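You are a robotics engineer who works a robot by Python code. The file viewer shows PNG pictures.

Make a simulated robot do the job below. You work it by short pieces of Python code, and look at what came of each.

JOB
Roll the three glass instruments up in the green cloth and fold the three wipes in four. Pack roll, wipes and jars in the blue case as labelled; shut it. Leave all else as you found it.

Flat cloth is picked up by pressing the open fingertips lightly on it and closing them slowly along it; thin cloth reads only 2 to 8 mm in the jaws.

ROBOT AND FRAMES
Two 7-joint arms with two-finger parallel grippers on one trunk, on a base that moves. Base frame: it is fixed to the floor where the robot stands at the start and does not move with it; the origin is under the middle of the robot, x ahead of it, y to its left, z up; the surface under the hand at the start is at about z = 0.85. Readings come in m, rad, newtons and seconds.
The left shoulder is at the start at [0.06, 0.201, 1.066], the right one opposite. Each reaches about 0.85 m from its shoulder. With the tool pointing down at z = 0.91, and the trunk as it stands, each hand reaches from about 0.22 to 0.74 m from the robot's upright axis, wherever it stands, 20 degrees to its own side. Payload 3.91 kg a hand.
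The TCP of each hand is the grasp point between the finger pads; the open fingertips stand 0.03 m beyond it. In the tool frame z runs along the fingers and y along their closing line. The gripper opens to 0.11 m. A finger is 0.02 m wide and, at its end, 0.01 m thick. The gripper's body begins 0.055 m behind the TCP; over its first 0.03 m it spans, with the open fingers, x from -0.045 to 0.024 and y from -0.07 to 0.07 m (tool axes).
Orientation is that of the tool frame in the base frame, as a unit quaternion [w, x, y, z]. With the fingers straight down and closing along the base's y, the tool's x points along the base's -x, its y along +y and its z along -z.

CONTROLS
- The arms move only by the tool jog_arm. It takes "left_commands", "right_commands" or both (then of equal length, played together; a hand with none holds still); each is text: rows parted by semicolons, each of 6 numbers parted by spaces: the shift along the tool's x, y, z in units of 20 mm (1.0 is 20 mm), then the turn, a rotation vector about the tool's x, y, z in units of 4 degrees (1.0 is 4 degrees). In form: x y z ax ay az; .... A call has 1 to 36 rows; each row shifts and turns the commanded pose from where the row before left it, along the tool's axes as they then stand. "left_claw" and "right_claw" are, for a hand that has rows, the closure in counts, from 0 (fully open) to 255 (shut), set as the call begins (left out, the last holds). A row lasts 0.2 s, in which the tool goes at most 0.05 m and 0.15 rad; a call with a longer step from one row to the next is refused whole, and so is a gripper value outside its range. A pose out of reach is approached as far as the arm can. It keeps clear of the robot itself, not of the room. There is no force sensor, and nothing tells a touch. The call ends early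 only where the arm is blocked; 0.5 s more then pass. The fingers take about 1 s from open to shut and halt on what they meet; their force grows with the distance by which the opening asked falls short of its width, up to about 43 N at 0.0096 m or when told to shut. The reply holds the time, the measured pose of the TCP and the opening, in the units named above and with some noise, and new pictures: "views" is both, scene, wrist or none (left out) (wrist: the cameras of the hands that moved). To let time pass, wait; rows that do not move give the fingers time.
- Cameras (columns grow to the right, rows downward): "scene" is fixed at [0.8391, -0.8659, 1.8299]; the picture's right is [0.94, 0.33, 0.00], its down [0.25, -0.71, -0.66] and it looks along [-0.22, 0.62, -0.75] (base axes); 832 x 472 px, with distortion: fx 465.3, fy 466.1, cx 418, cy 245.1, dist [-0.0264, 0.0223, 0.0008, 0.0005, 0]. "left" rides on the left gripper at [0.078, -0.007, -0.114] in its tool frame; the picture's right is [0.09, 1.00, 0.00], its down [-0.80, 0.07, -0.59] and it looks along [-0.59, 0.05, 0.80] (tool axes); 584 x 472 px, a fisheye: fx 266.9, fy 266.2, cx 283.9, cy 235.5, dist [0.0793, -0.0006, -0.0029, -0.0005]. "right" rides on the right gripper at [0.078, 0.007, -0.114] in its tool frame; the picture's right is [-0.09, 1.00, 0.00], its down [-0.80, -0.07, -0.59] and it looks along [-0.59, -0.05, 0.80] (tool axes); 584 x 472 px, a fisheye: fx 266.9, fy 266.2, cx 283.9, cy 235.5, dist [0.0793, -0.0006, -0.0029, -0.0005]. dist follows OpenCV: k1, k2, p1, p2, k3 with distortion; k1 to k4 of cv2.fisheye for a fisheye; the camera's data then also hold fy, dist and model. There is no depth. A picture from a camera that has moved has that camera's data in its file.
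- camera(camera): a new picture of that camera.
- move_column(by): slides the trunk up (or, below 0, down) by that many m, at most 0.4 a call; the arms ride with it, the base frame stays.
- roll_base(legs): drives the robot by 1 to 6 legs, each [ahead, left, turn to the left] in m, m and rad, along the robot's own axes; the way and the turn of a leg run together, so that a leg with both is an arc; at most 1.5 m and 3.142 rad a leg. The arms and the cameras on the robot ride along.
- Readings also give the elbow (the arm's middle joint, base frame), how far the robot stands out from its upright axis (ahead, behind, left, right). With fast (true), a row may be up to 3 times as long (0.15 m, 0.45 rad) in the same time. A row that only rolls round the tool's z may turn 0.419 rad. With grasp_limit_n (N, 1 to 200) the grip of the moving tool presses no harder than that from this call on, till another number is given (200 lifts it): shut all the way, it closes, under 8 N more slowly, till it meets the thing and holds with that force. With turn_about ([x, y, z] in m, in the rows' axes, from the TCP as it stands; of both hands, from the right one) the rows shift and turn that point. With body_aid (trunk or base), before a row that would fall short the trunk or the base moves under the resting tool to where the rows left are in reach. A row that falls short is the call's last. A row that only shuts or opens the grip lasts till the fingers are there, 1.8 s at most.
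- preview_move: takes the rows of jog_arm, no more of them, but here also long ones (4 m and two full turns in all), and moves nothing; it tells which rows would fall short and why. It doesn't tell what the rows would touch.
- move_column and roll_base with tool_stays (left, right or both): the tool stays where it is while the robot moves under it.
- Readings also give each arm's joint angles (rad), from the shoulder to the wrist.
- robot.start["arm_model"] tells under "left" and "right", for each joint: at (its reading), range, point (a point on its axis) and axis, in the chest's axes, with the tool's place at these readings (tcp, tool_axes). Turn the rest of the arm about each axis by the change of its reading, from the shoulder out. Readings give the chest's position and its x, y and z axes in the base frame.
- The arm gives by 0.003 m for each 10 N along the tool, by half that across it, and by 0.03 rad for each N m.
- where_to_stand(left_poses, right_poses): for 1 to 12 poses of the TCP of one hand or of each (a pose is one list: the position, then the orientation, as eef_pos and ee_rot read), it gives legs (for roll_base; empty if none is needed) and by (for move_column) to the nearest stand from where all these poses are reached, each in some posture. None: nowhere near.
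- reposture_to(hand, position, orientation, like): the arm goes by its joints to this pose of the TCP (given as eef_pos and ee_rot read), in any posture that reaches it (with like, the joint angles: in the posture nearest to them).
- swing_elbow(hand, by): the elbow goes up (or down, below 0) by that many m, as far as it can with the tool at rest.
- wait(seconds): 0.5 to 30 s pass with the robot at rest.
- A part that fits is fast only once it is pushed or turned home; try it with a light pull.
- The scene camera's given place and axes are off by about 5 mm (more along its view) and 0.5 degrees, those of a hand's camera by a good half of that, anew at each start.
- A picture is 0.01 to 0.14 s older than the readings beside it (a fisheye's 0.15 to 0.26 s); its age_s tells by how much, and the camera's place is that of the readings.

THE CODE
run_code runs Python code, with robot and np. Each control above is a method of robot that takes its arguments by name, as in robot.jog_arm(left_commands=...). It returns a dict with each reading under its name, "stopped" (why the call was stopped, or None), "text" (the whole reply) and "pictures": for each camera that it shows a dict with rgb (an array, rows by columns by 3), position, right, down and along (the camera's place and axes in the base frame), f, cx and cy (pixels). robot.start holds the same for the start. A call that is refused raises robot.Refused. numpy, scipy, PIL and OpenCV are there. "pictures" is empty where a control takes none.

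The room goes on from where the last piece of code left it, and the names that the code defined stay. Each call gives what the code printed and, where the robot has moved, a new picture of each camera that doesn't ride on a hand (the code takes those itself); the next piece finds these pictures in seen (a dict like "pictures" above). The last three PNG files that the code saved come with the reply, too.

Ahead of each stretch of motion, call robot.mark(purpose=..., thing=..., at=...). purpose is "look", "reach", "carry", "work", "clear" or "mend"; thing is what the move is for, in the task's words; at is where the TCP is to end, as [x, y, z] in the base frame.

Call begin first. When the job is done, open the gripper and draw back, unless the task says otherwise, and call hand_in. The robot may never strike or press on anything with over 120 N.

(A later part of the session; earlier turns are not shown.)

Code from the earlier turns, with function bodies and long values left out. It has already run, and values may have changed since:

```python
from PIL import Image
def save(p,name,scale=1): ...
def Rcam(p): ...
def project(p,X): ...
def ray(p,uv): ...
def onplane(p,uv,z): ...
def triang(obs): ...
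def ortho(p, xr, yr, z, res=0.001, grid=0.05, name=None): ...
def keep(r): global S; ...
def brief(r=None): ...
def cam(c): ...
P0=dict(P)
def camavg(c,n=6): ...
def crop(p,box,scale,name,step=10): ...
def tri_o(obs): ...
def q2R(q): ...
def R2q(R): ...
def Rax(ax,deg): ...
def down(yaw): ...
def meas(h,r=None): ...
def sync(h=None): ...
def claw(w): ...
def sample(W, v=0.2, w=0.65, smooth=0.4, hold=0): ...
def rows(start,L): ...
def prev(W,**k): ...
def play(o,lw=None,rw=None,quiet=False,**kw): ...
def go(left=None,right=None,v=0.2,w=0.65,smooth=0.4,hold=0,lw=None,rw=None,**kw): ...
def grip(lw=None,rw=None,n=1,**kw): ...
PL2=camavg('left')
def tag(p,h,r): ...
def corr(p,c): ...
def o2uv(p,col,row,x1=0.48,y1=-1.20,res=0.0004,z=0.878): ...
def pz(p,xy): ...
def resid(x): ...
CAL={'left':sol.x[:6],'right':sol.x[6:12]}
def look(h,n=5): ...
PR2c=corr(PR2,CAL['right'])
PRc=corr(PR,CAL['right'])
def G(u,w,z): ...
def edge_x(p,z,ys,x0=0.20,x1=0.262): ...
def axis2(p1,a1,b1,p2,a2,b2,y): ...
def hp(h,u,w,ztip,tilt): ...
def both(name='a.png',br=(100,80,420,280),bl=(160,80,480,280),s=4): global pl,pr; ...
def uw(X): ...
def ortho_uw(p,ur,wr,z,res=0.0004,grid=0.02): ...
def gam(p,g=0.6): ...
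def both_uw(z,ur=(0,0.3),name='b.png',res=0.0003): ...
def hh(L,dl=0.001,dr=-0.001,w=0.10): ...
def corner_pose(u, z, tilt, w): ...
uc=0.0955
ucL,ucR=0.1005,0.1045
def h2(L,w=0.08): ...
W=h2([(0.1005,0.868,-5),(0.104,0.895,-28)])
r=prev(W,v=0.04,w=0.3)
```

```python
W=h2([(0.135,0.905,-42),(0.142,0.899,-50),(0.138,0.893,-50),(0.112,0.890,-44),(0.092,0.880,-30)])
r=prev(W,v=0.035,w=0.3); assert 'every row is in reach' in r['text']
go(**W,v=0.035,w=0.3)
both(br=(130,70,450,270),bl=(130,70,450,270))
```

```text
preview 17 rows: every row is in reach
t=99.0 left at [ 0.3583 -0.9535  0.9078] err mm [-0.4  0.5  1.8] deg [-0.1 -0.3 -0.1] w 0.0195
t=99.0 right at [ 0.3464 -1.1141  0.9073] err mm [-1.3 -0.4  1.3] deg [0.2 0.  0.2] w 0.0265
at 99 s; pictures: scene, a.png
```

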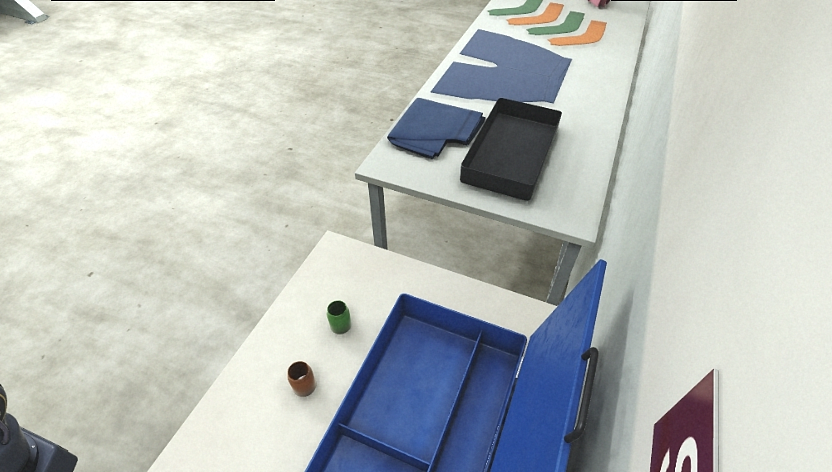

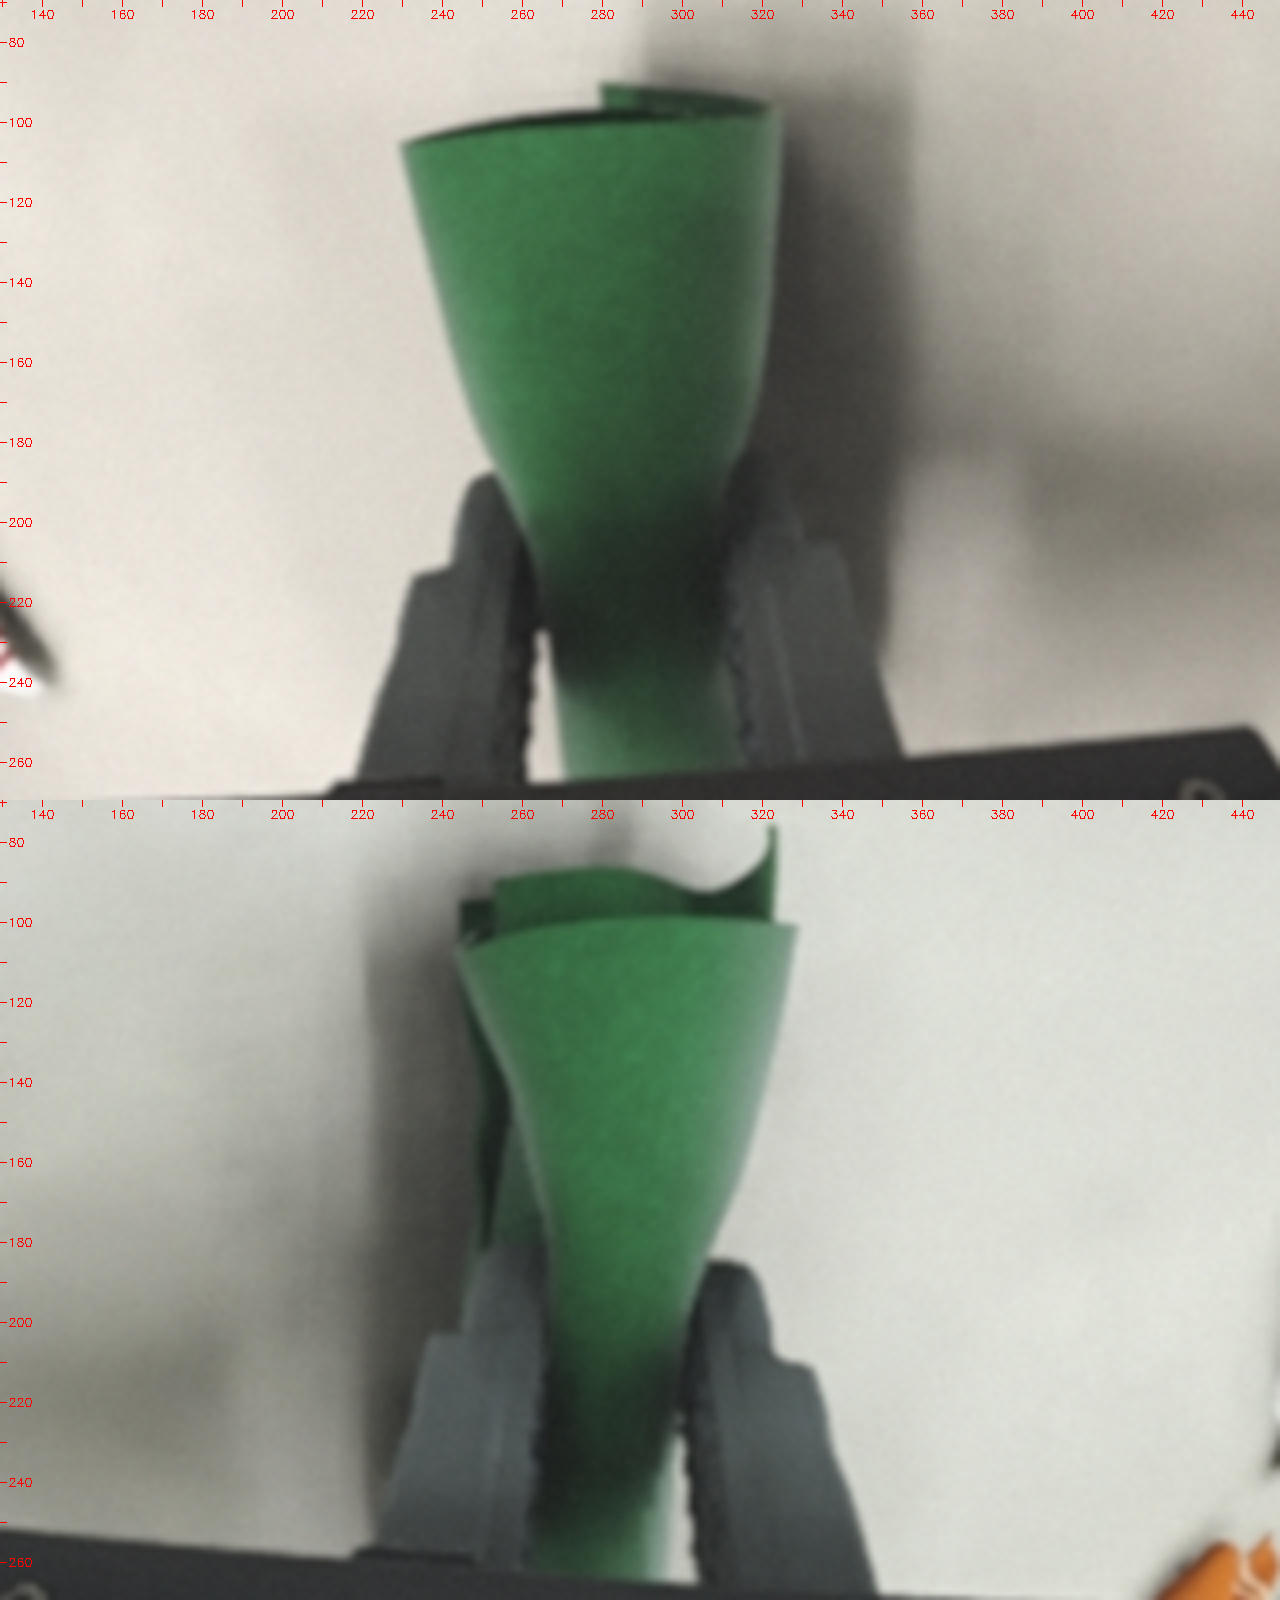

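```python
W={'left':[hp('left',0.078,0.08,0.882,-30),hp('left',0.062,0.08,0.877,-26)],'right':[hp('right',0.081,-0.08,0.881,-30),hp('right',0.065,-0.08,0.876,-26)]}
r=prev(W,v=0.03,w=0.3); assert 'every row is in reach' in r['text']
go(**W,v=0.03,w=0.3,smooth=0.2)
both(br=(200,60,370,230),bl=(200,60,370,230),s=5)
```

```text
preview 7 rows: every row is in reach
t=102.9 left at [ 0.3302 -0.9511  0.9065] err mm [-0.4  0.5  2.5] deg [-0.  -0.5  0. ] w 0.0203
t=102.9 right at [ 0.3182 -1.1117  0.9038] err mm [-1.5 -0.5  0.8] deg [-0.1 -0.4  0.1] w 0.0265
at 103 s; pictures: scene, a.png
```

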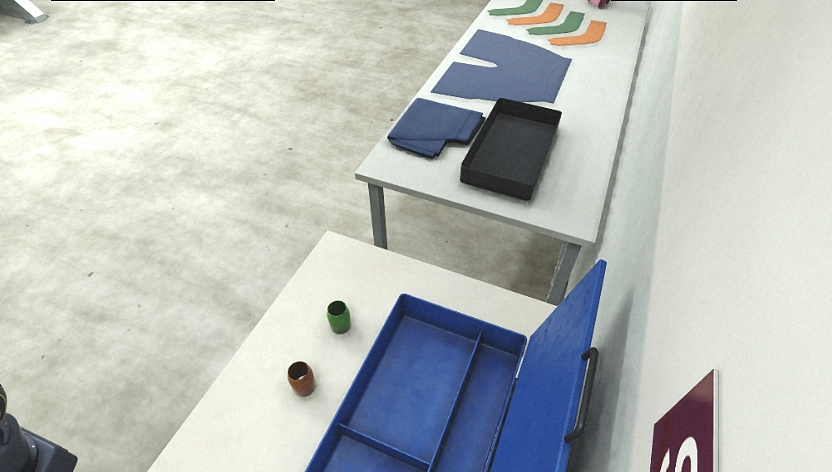

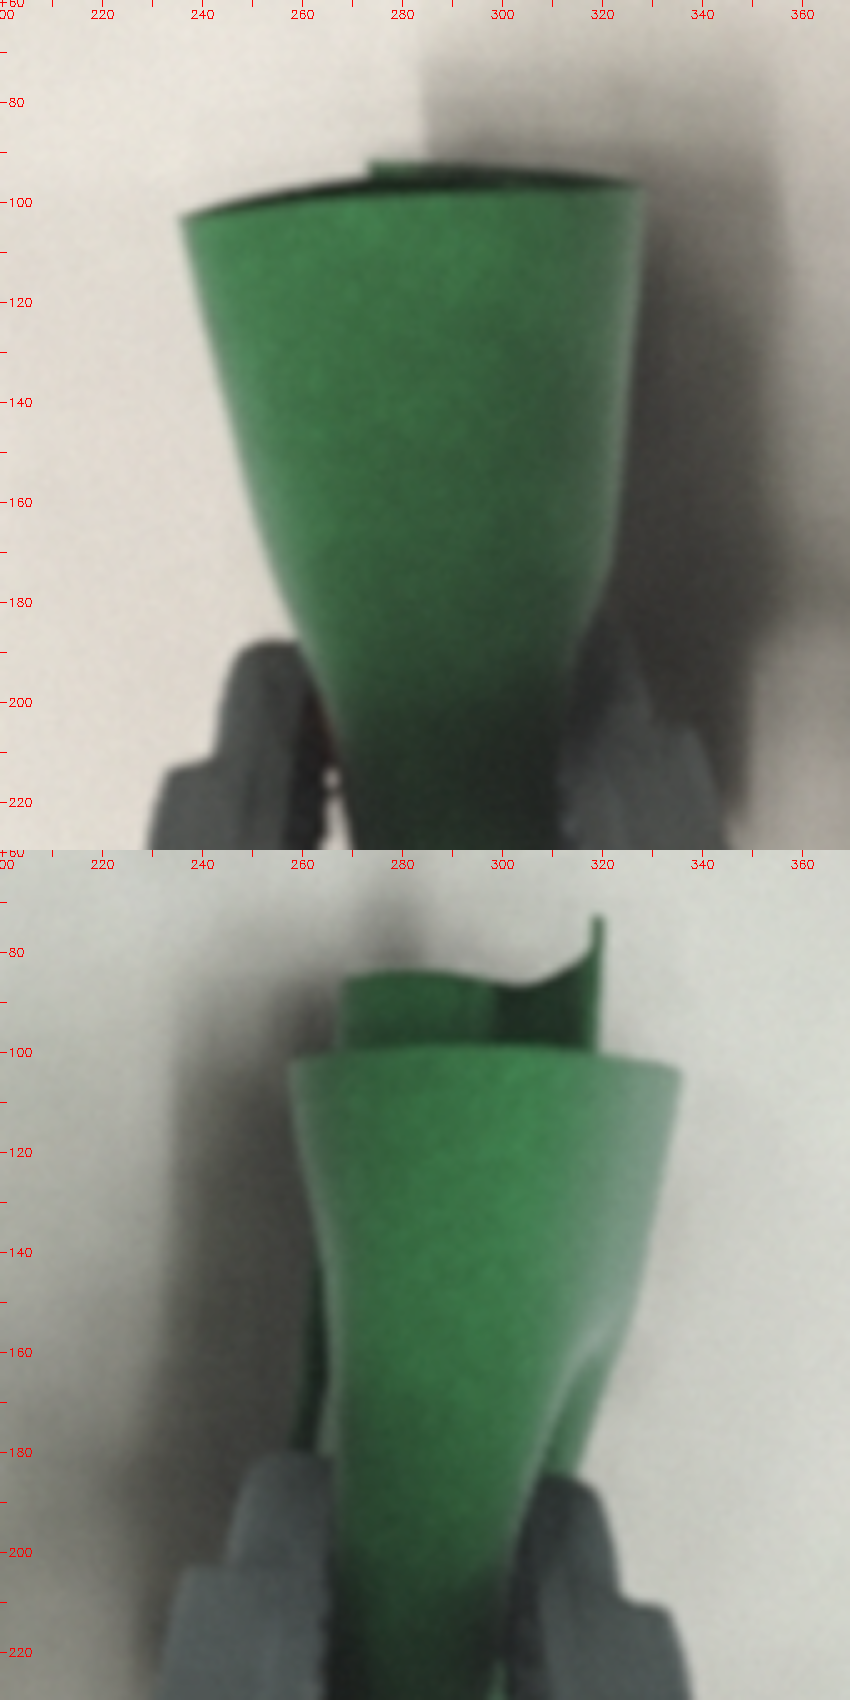

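```python
def pair(u,z,a,w=0.08): return {'left':[hp('left',u,w,z+0.001,a)],'right':[hp('right',u+0.003,-w,z,a)]}
go(**pair(0.052,0.872,-24),v=0.02,w=0.3,smooth=0.2,grasp_limit_n=4,lw=0,rw=0)
both(br=(200,60,370,230),bl=(200,60,370,230),s=5)
```

```text
t=107.0 left at [ 0.3206 -0.9504  0.9021] err mm [-1.   0.4  1.7] deg [-0.1 -0.4 -0.3] w 0.0198
t=107.0 right at [ 0.3095 -1.1107  0.9013] err mm [-1.2 -0.3  1.9] deg [-0.1 -0.2 -0.1] w 0.0267
at 107 s; pictures: scene, a.png
```

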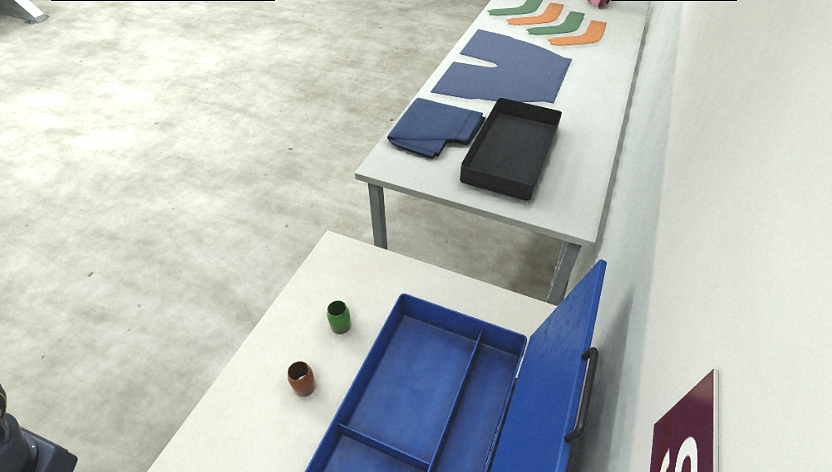

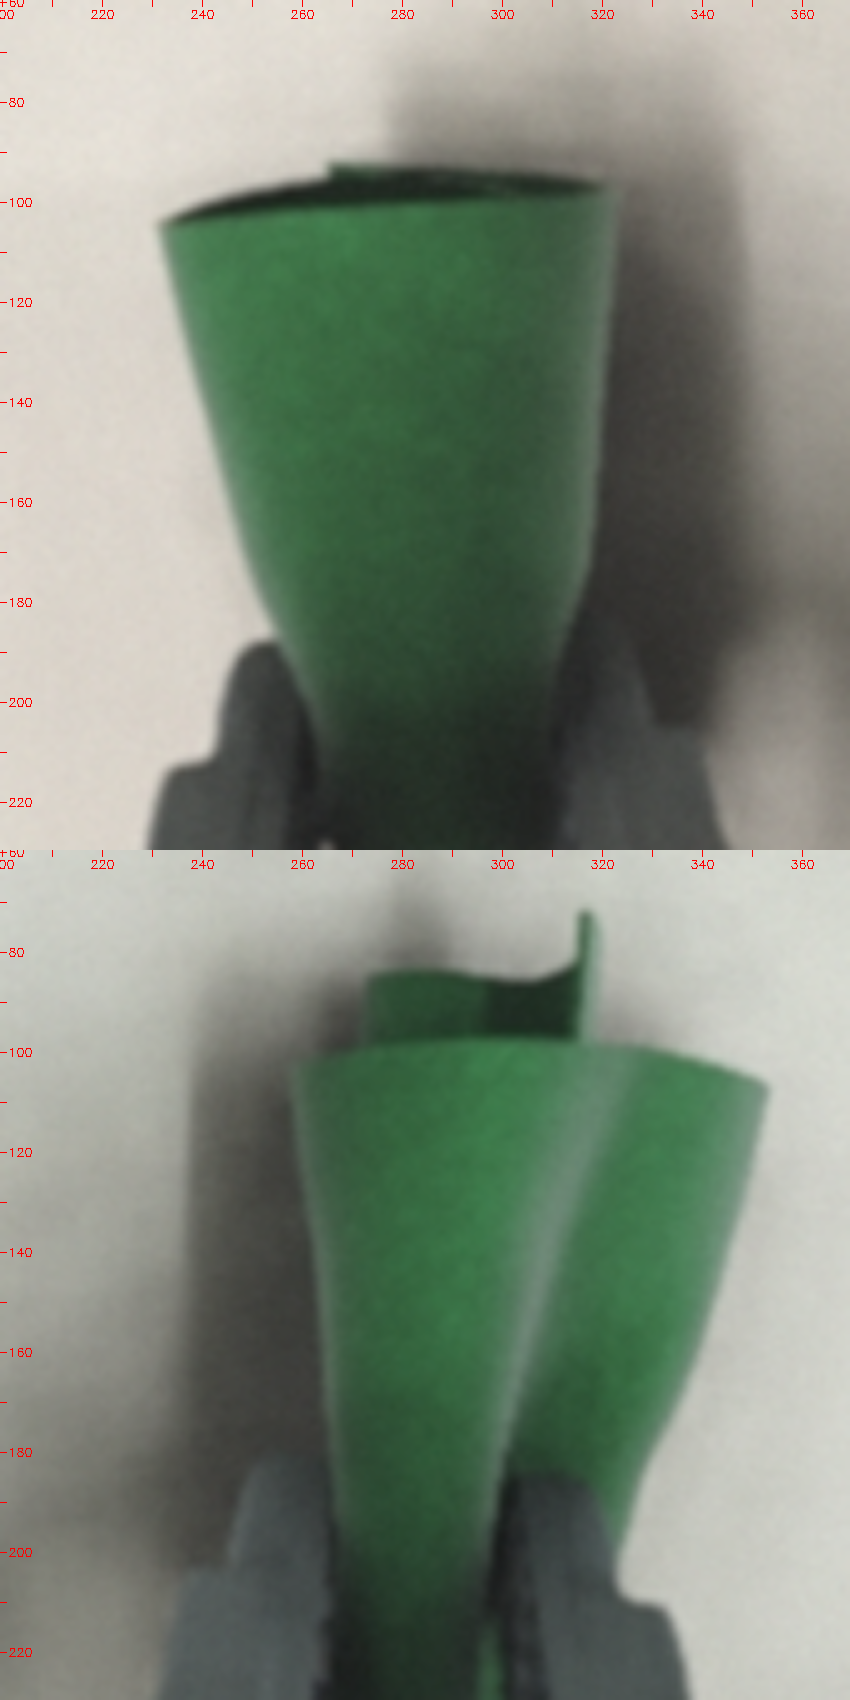

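```python
robot.mark(purpose='clear',thing='roll',at=hp('right',0.05,-0.08,0.93,0)[0].tolist())
grip(lw=0.025,rw=0.031,n=1)
grip(lw=0.033,rw=0.038,n=1)
grip(lw=0.05,rw=0.052,n=1)
go(left=[hp('left',0.045,0.08,0.895,-20),hp('left',0.07,0.095,0.945,0)],right=[hp('right',0.048,-0.08,0.895,-20),hp('right',0.073,-0.095,0.945,0)],v=[0.05,0.12],w=0.5)
both(br=(130,70,450,270),bl=(130,70,450,270))
both_uw(0.865,ur=(-0.04,0.16))
```

```text
t=109.0 left at [ 0.3206 -0.9499  0.9004] err mm [-1.   0.9 -0. ] deg [ 0.1  0.1 -0.3] w 0.0243
t=109.0 right at [ 0.3093 -1.1107  0.9008] err mm [-1.4 -0.3  1.4] deg [-0.1  0.1 -0.2] w 0.0305
t=109.8 left at [ 0.3206 -0.9497  0.9005] err mm [-1.   1.1  0.1] deg [ 0.1  0.1 -0.3] w 0.0333
t=109.8 right at [ 0.3094 -1.111   0.9003] err mm [-1.3 -0.6  0.9] deg [-0.1  0.1 -0.2] w 0.0375
t=111.0 left at [ 0.3206 -0.9502  0.901 ] err mm [-1.   0.6  0.6] deg [ 0.1  0.3 -0.3] w 0.0503
t=111.0 right at [ 0.309  -1.1105  0.9007] err mm [-1.7 -0.1  1.3] deg [-0.1  0.2 -0.1] w 0.0525
t=113.1 left at [ 0.351  -0.9377  0.9756] err mm [-2.   0.8  0.6] deg [-0.2  0.  -0.1] w 0.0503
t=113.1 right at [ 0.3377 -1.128   0.9768] err mm [-1.7  0.   1.8] deg [ 0.2 -0.1  0.2] w 0.0525
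at 113 s; pictures: scene, a.png, b.png
```

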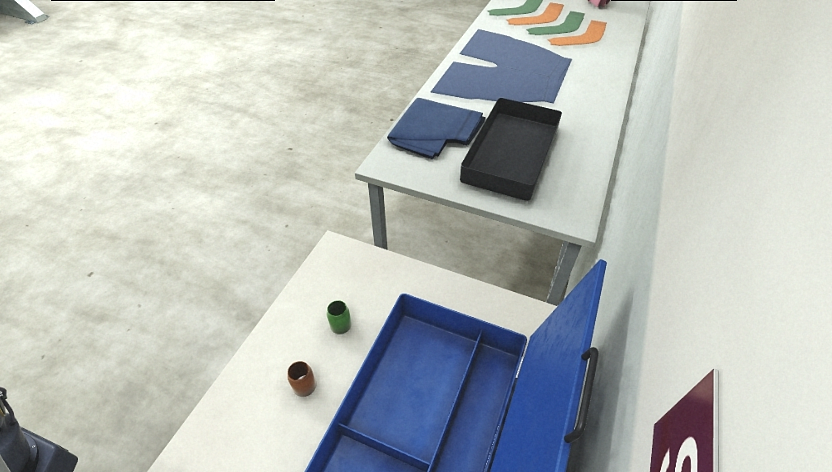

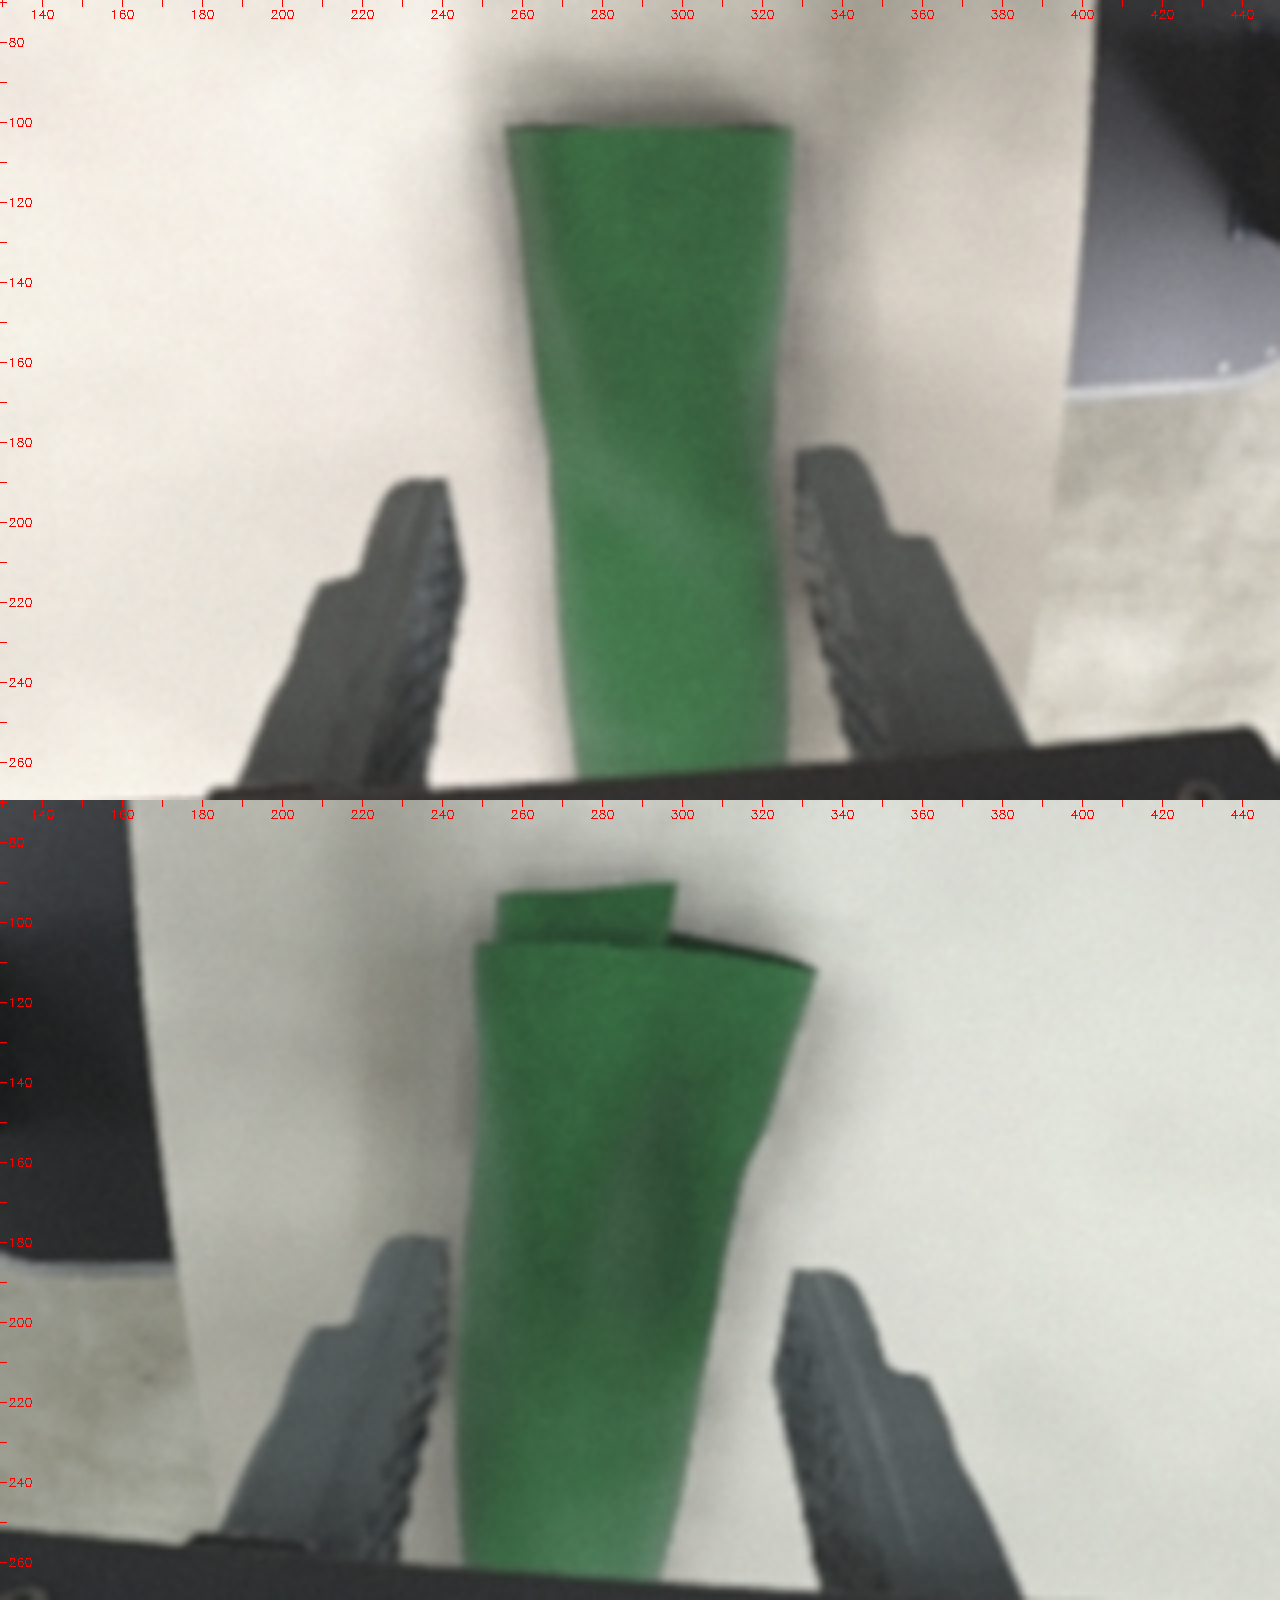

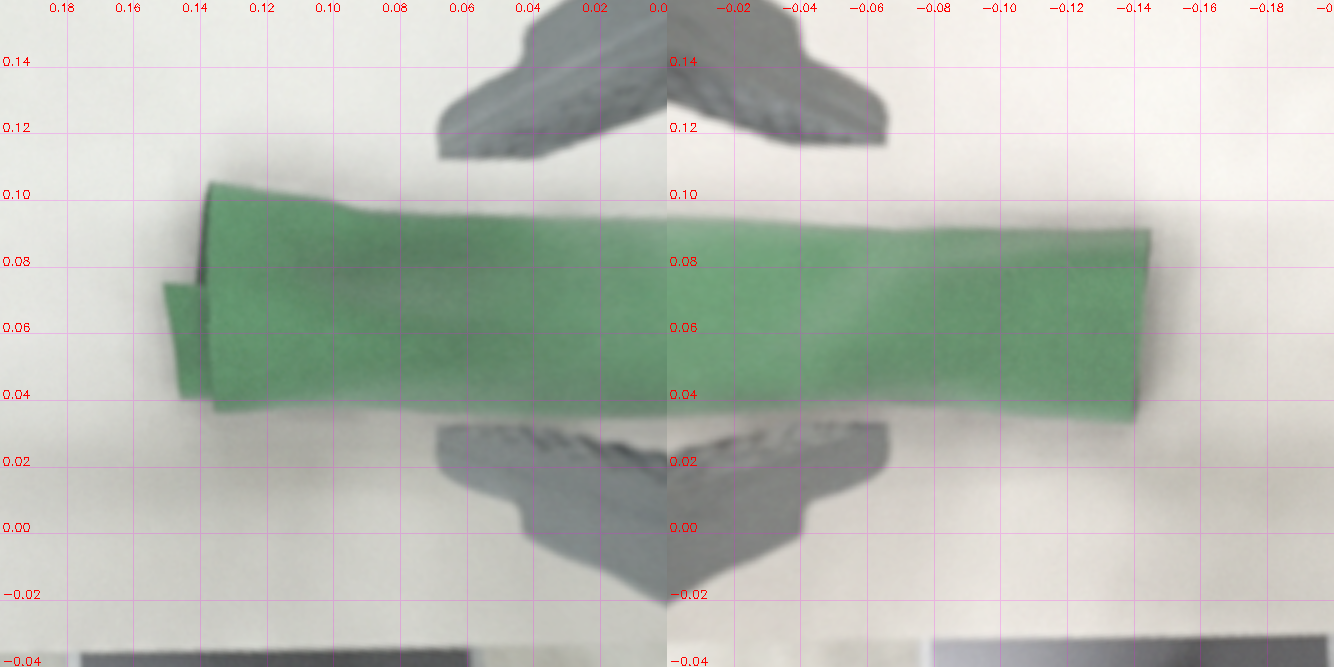

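```python
ROLLC=G(0.066,0,0.865)
robot.mark(purpose='reach',thing='white wipe',at=[0.64,-1.19,1.05])
keep(robot.roll_base(legs=[[0.075,0.0,-0.015]])); sync(); brief()
W={'left':[([0.50,-0.93,1.03],down(-85)),([0.66,-0.92,1.04],down(-70))],'right':[([0.49,-1.16,1.03],down(75)),([0.64,-1.20,1.04],down(55))]}
r=prev(W); assert 'every row is in reach' in r['text']
go(**W,v=0.2,lw=0.05,rw=0.05)
pr=look('right'); pl=look('left')
save(pl,'left.png',2); save(pr,'right.png',2)
print(S['text'])
```

```text
stopped None | clock 114.5 | left_eef_pos [0.4294, -0.9465, 0.9753] | left_ee_rot [0.001, 0.742, 0.67, 0.001] | left_gripper_width 0.0503 | right_eef_pos [0.413, -1.1365, 0.9761] | right_ee_rot [0.001, -0.672, 0.74, 0.0] | right_gripper_width 0.0525 | robot x, y, heading [0.0249, -1.0435, -0.052] | trunk travel left (down, up) [-0.51, 0.08] | 
preview 9 rows: every row is in reach
t=117.0 left at [ 0.66   -0.92    1.0399] err mm [ 0.   0.  -0.1] deg [-0.1  0.3 -0.2] w 0.0503
t=117.0 right at [ 0.6396 -1.2003  1.0408] err mm [-0.4 -0.3  0.8] deg [0.1 0.1 0. ] w 0.0488
clock: 117.0
left_eef_pos: [0.66, -0.92, 1.0399]
left_ee_rot: [-0.002, 0.575, 0.818, -0.002]
left_gripper_width: 0.0503
left_joint angles: [-0.264, 0.929, -0.204, 0.81, -0.185, 1.468, -1.012]
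left_elbow: [0.354, -0.854, 1.28]
right_eef_pos: [0.6396, -1.2003, 1.0408]
right_ee_rot: [0.0, -0.462, 0.887, 0.001]
right_gripper_width: 0.0488
right_joint angles: [-0.208, 0.923, 0.058, 0.838, -0.384, 1.475, -0.71]
right_elbow: [0.335, -1.277, 1.277]
left joints allow a turn about the tool's z of: [2.094, -4.363]
right joints allow a turn about the tool's z of: [4.014, -2.443]
trunk travel left (down, up): [-0.51, 0.08]
robot x, y, heading: [0.0248, -1.0435, -0.052]
stands out: [0.69, 0.29, 0.29, 0.29]
chest position: [0.026, -1.0423, 1.0657]
chest axes: [[0.9987, -0.0511, -0.003], [0.0511, 0.9987, 0.0], [0.003, -0.0001, 1.0]]
at 117 s; pictures: scene, left.png, right.png
```

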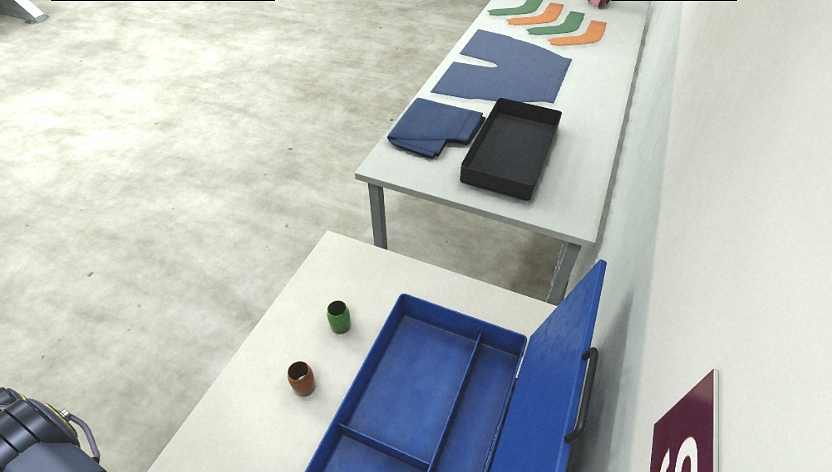

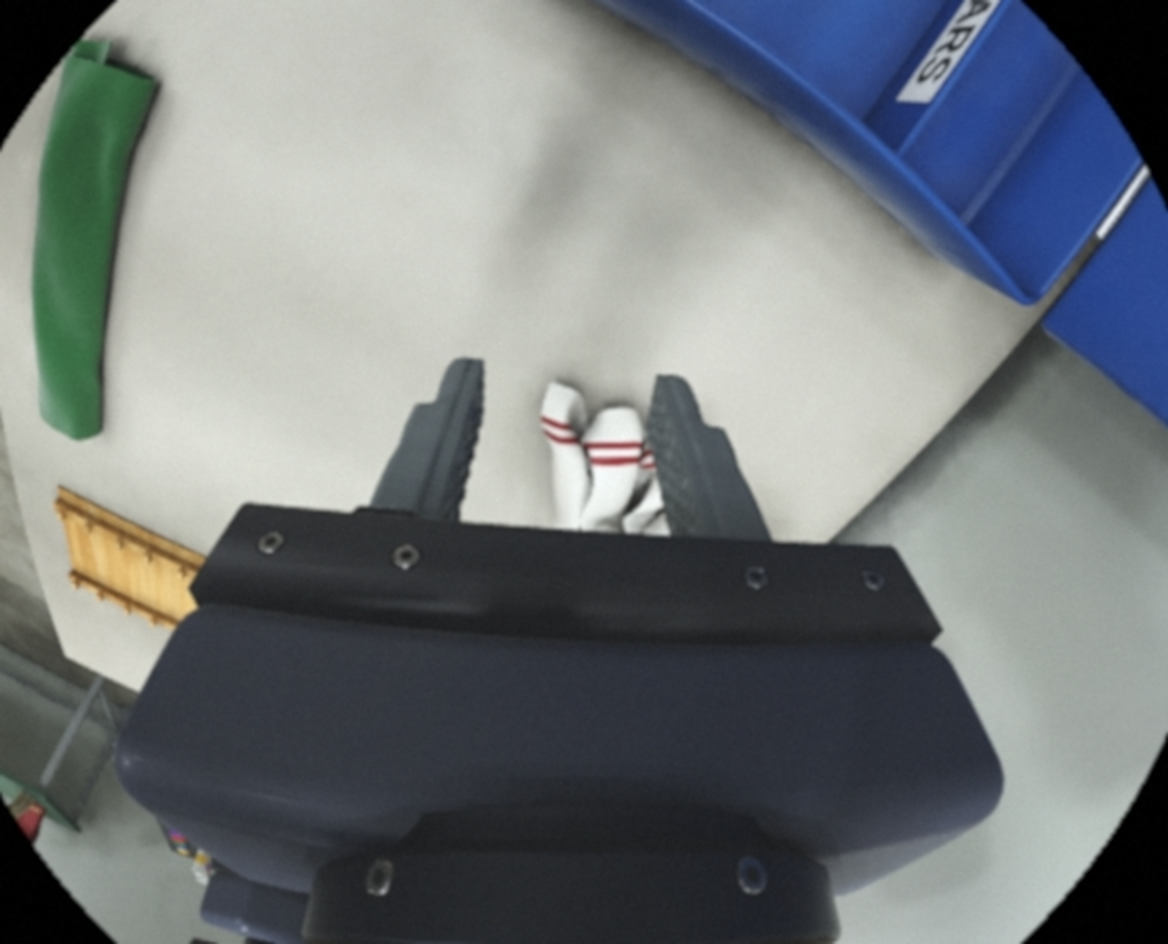

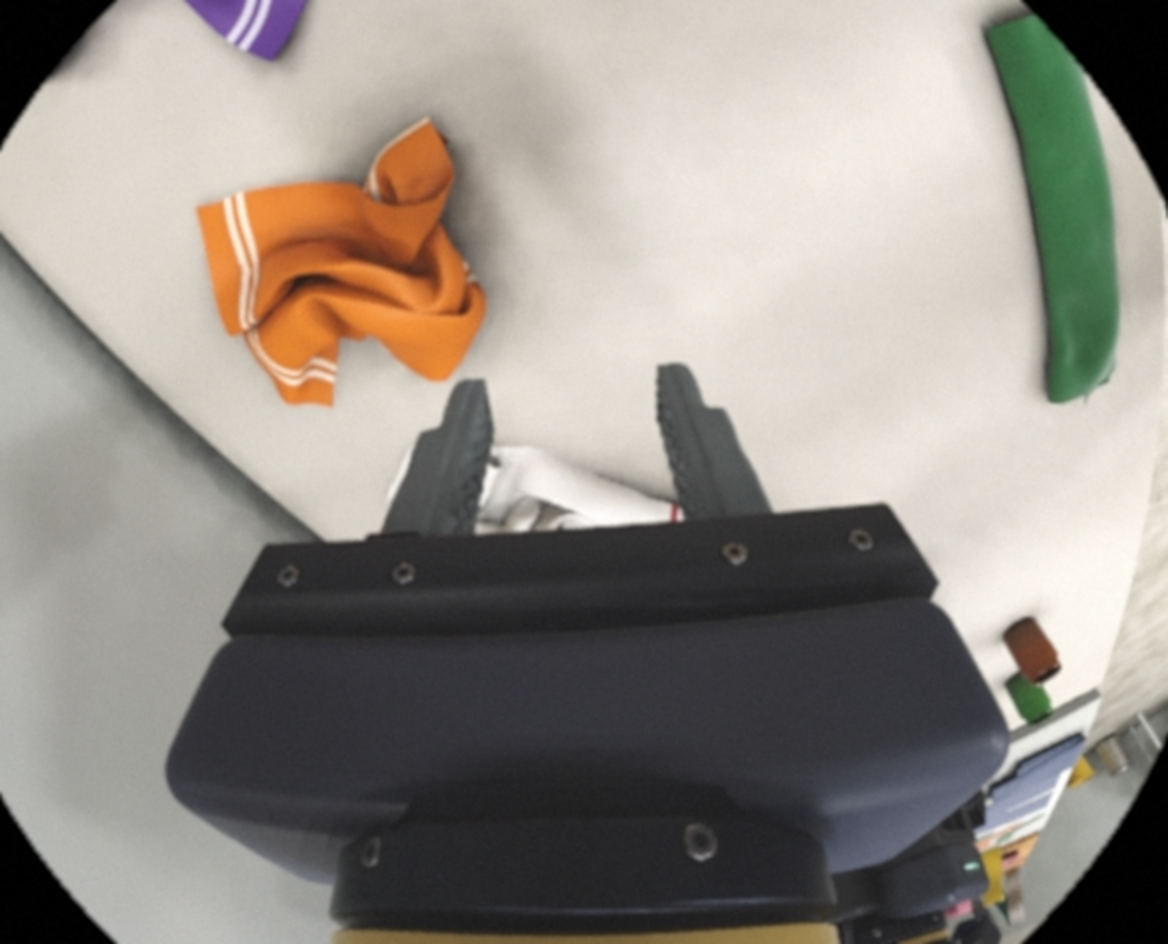

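```python
PL6,PR6=pl,pr
crop(pr,(85,45,265,215),7,'a.png')
Image.fromarray(np.hstack([ortho(pr,(0.58,0.95),(-1.48,-1.12),0.86,0.0005,0.02),ortho(pl,(0.58,0.95),(-1.22,-0.90),0.86,0.0005,0.02)])).save('b.png')
crop(pl,(260,180,345,272),10,'c.png')
```

```text
at 117 s; pictures: a.png, b.png, c.png
```

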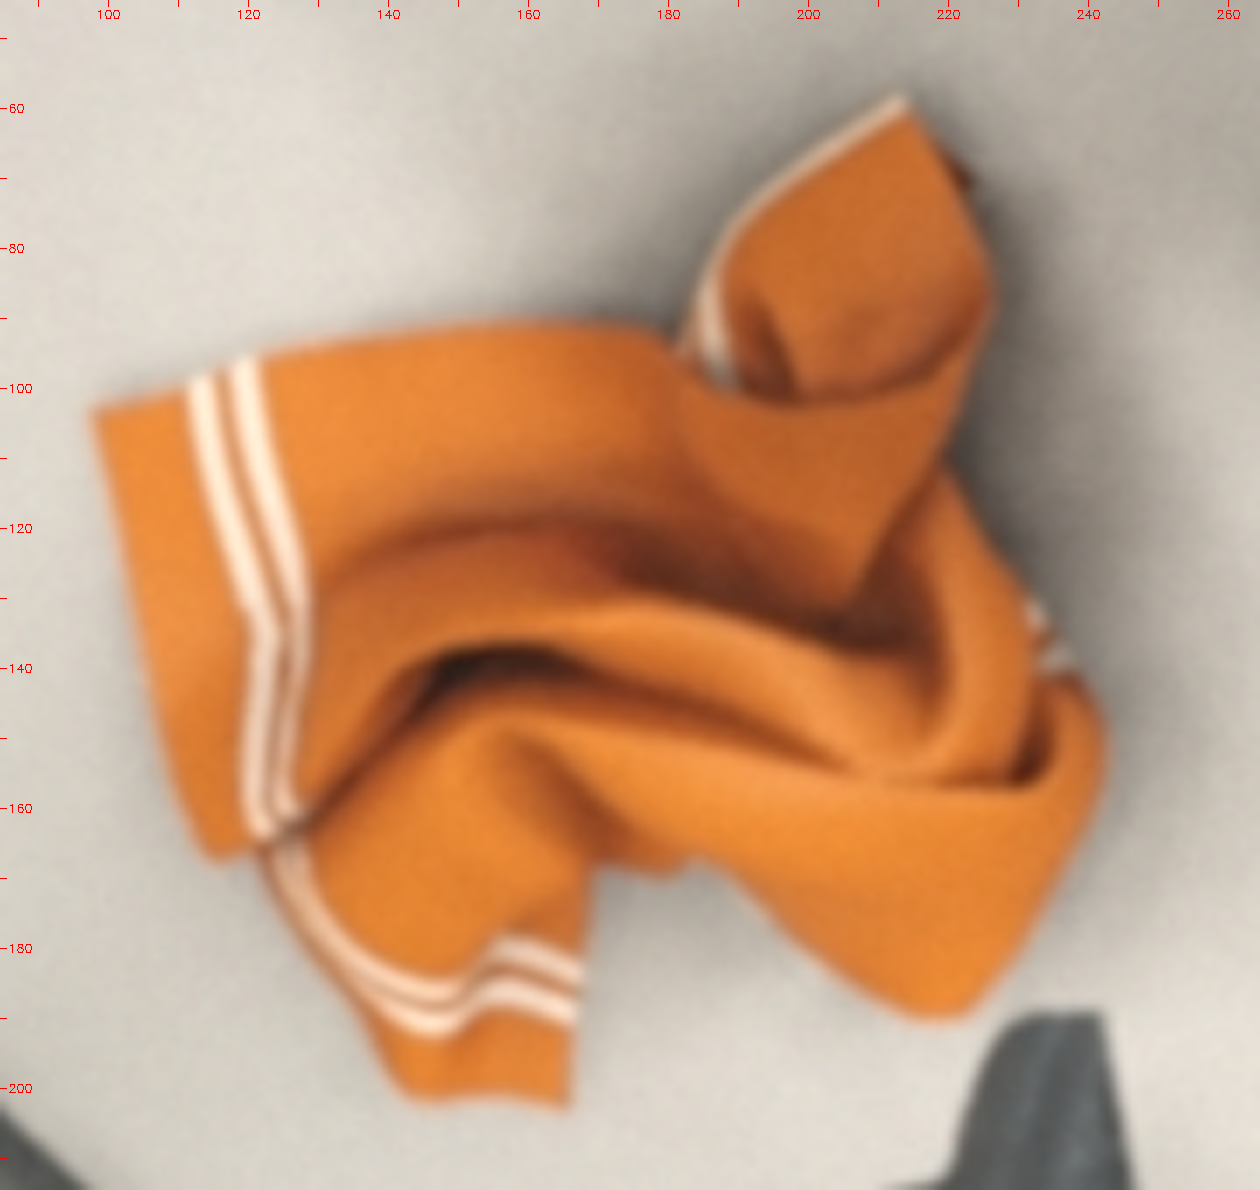

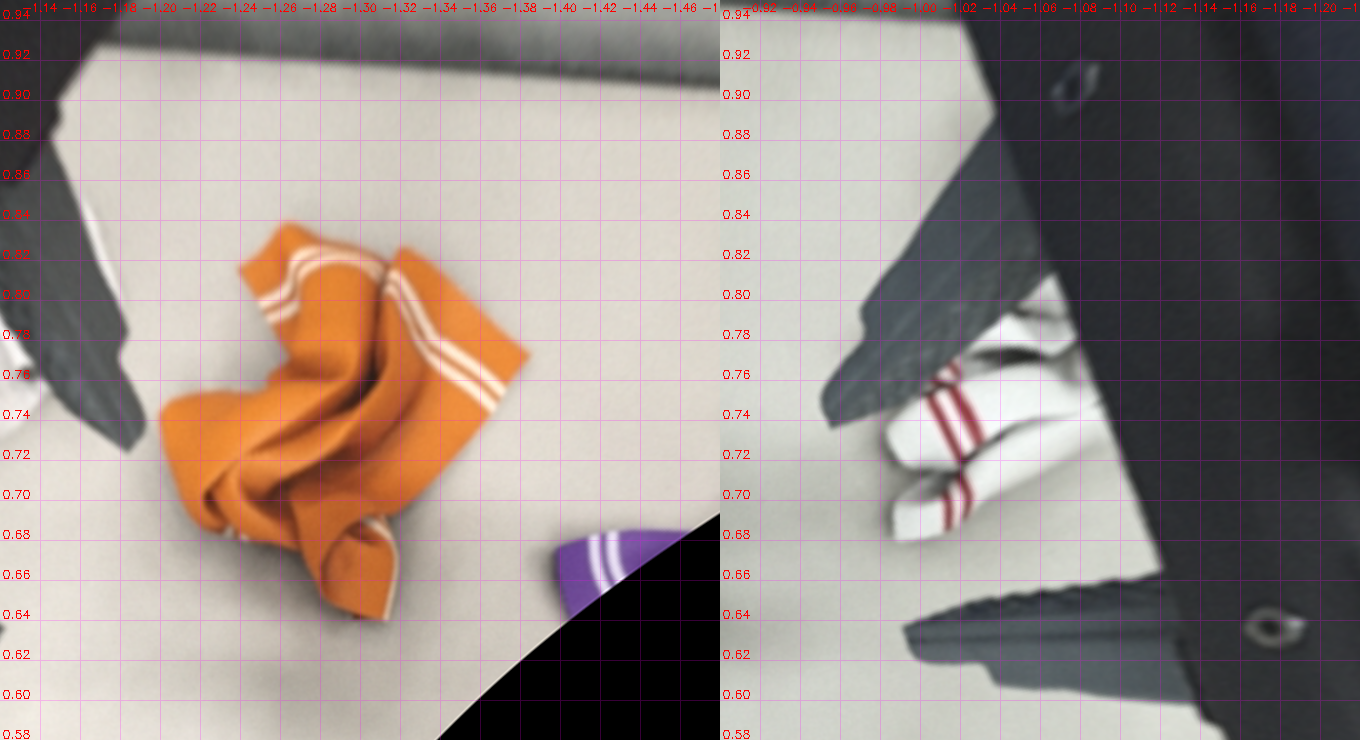

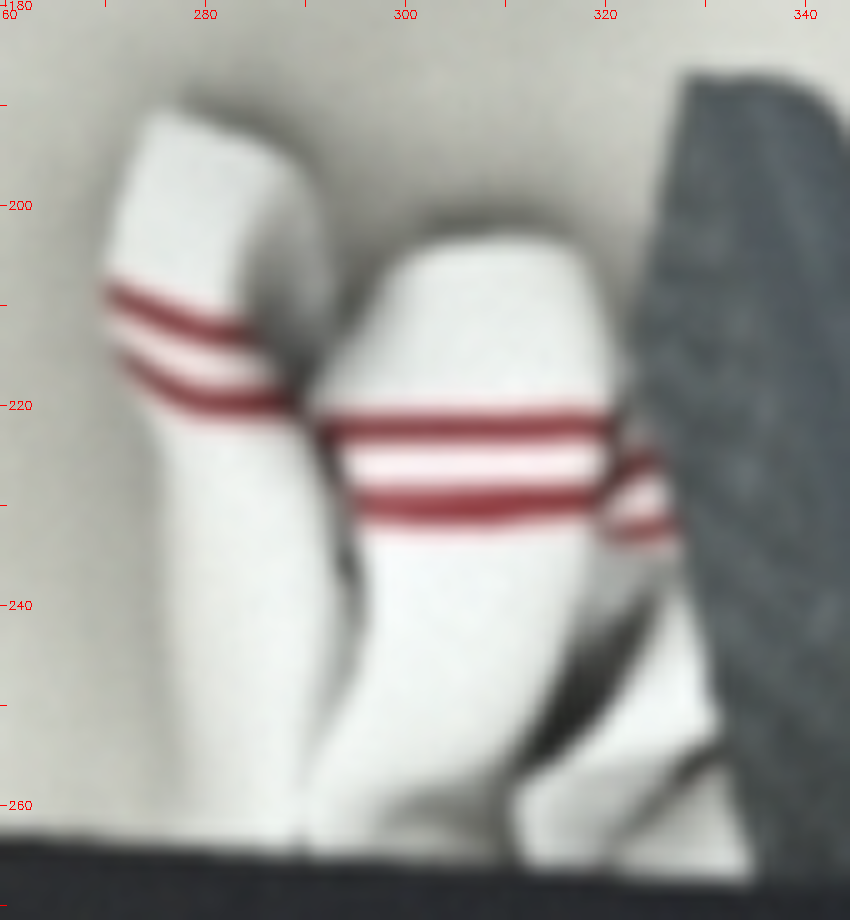

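```python
PL2c=corr(PL2,CAL['left'])
P0r=P0['right']; P0r['raw']={k:np.array(P0r[k]) for k in ('position','right','down','along')}; P0rc=corr(P0r,CAL['right'])
def T(name,obs):
    X,e=triang(obs); print(name,np.round(X,4),[x.tolist() for x in e]); return X
T('corner1',[(PL6,(274.5,190)),(PL2c,(442.3,206.5)),(PRc,(473,243))])
T('stripe edge',[(PL6,(270,208.5)),(PL2c,(441.7,218))])
T('w1 crest',[(PL6,(285,194)),(PL2c,(451.5,207))])
T('w2 crest a',[(PL6,(300,204)),(PL2c,(456,211))])
T('w2 crest b',[(PL6,(317,204)),(PL2c,(466,206.5))])
T('or corner far-left',[(PR6,(166,202.5)),(P0rc,(57.5,287.5))])
T('or bump',[(PR6,(220,190)),(P0rc,(51,272))])
T('or near tip',[(PR6,(213.5,58.5)),(PR2c,(41,220))])
T('or near corner',[(PR6,(223,70)),(PR2c,(50,229))])
Image.fromarray(np.hstack([crop(PL2c,(430,190,525,280),8,None),crop(PRc,(440,225,490,281),13,None)[:720]])).save('a.png')
```

```text
corner1 [ 0.6798 -0.99    0.8546] [[-0.1, 0.1], [0.7, 0.2], [-0.0, -0.5]]
stripe edge [ 0.685  -1.0149  0.8573] [[0.1, -0.1], [-0.1, 0.1]]
w1 crest [ 0.6918 -0.984   0.8651] [[0.2, -0.2], [-0.1, 0.2]]
w2 crest a [ 0.7191 -0.9985  0.8497] [[-0.6, 1.2], [0.1, -0.9]]
w2 crest b [ 0.7385 -0.9866  0.8516] [[-0.1, 0.4], [0.0, -0.3]]
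or corner far-left [ 0.8219 -1.2377  0.8482] [[0.6, -0.8], [0.1, 0.4]]
or bump [ 0.7445 -1.2007  0.8549] [[1.4, -2.0], [0.3, 0.9]]
or near tip [ 0.6416 -1.3155  0.8546] [[-1.6, -0.6], [1.1, 0.7]]
or near corner [ 0.6428 -1.2985  0.8498] [[0.1, 0.0], [-0.0, -0.1]]
at 117 s; pictures: a.png
```

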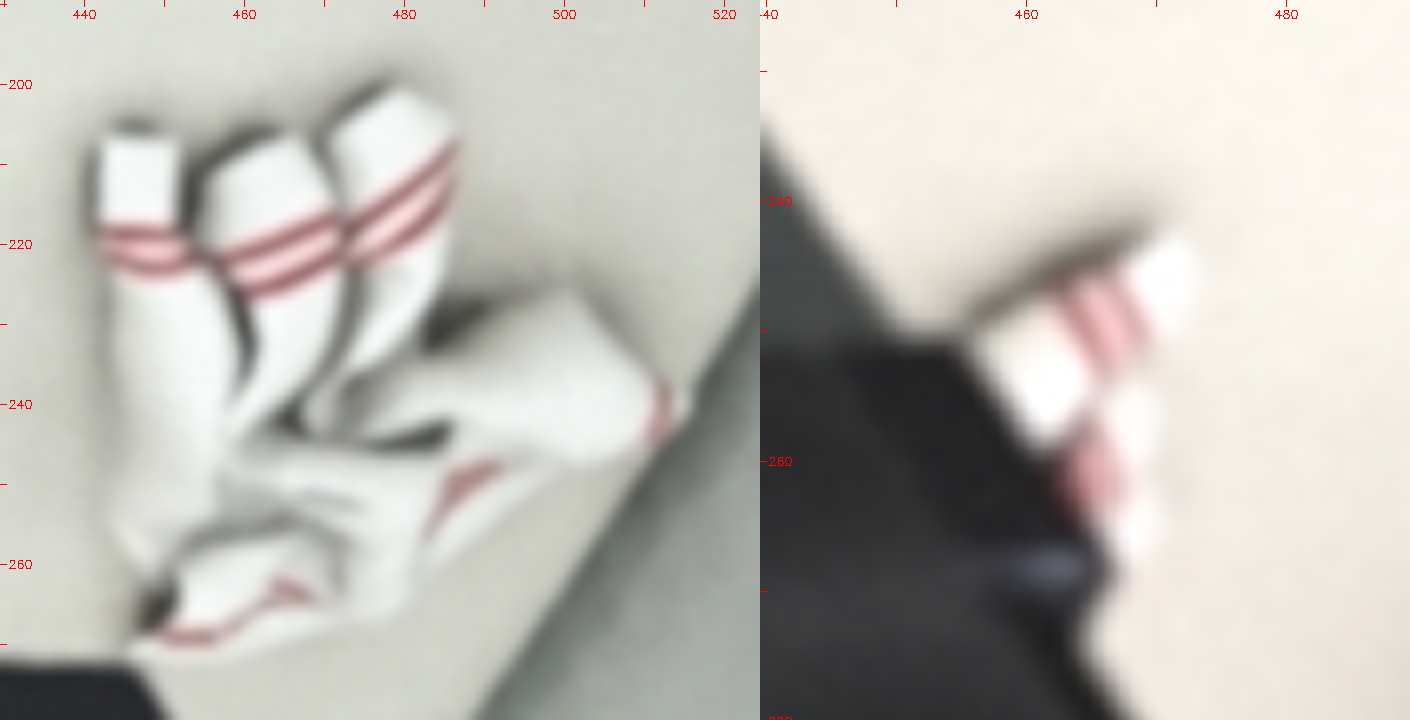

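```python
robot.mark(purpose='reach',thing='white wipe (corner)',at=[0.692,-0.996,0.879])
W={'left':[([0.690,-0.994,0.93],down(20))]}
r=prev(W); assert 'every row is in reach' in r['text']
go(**W,lw=0.04)
pl=look('left'); PL7=pl
crop(pl,(200,120,380,275),6,'a.png')
```

```text
preview 15 rows: every row is in reach
t=120.3 left at [ 0.6894 -0.994   0.9298] err mm [-0.6  0.  -0.2] deg [-0.1  0.3  0. ] w 0.04
at 120 s; pictures: scene, a.png
```

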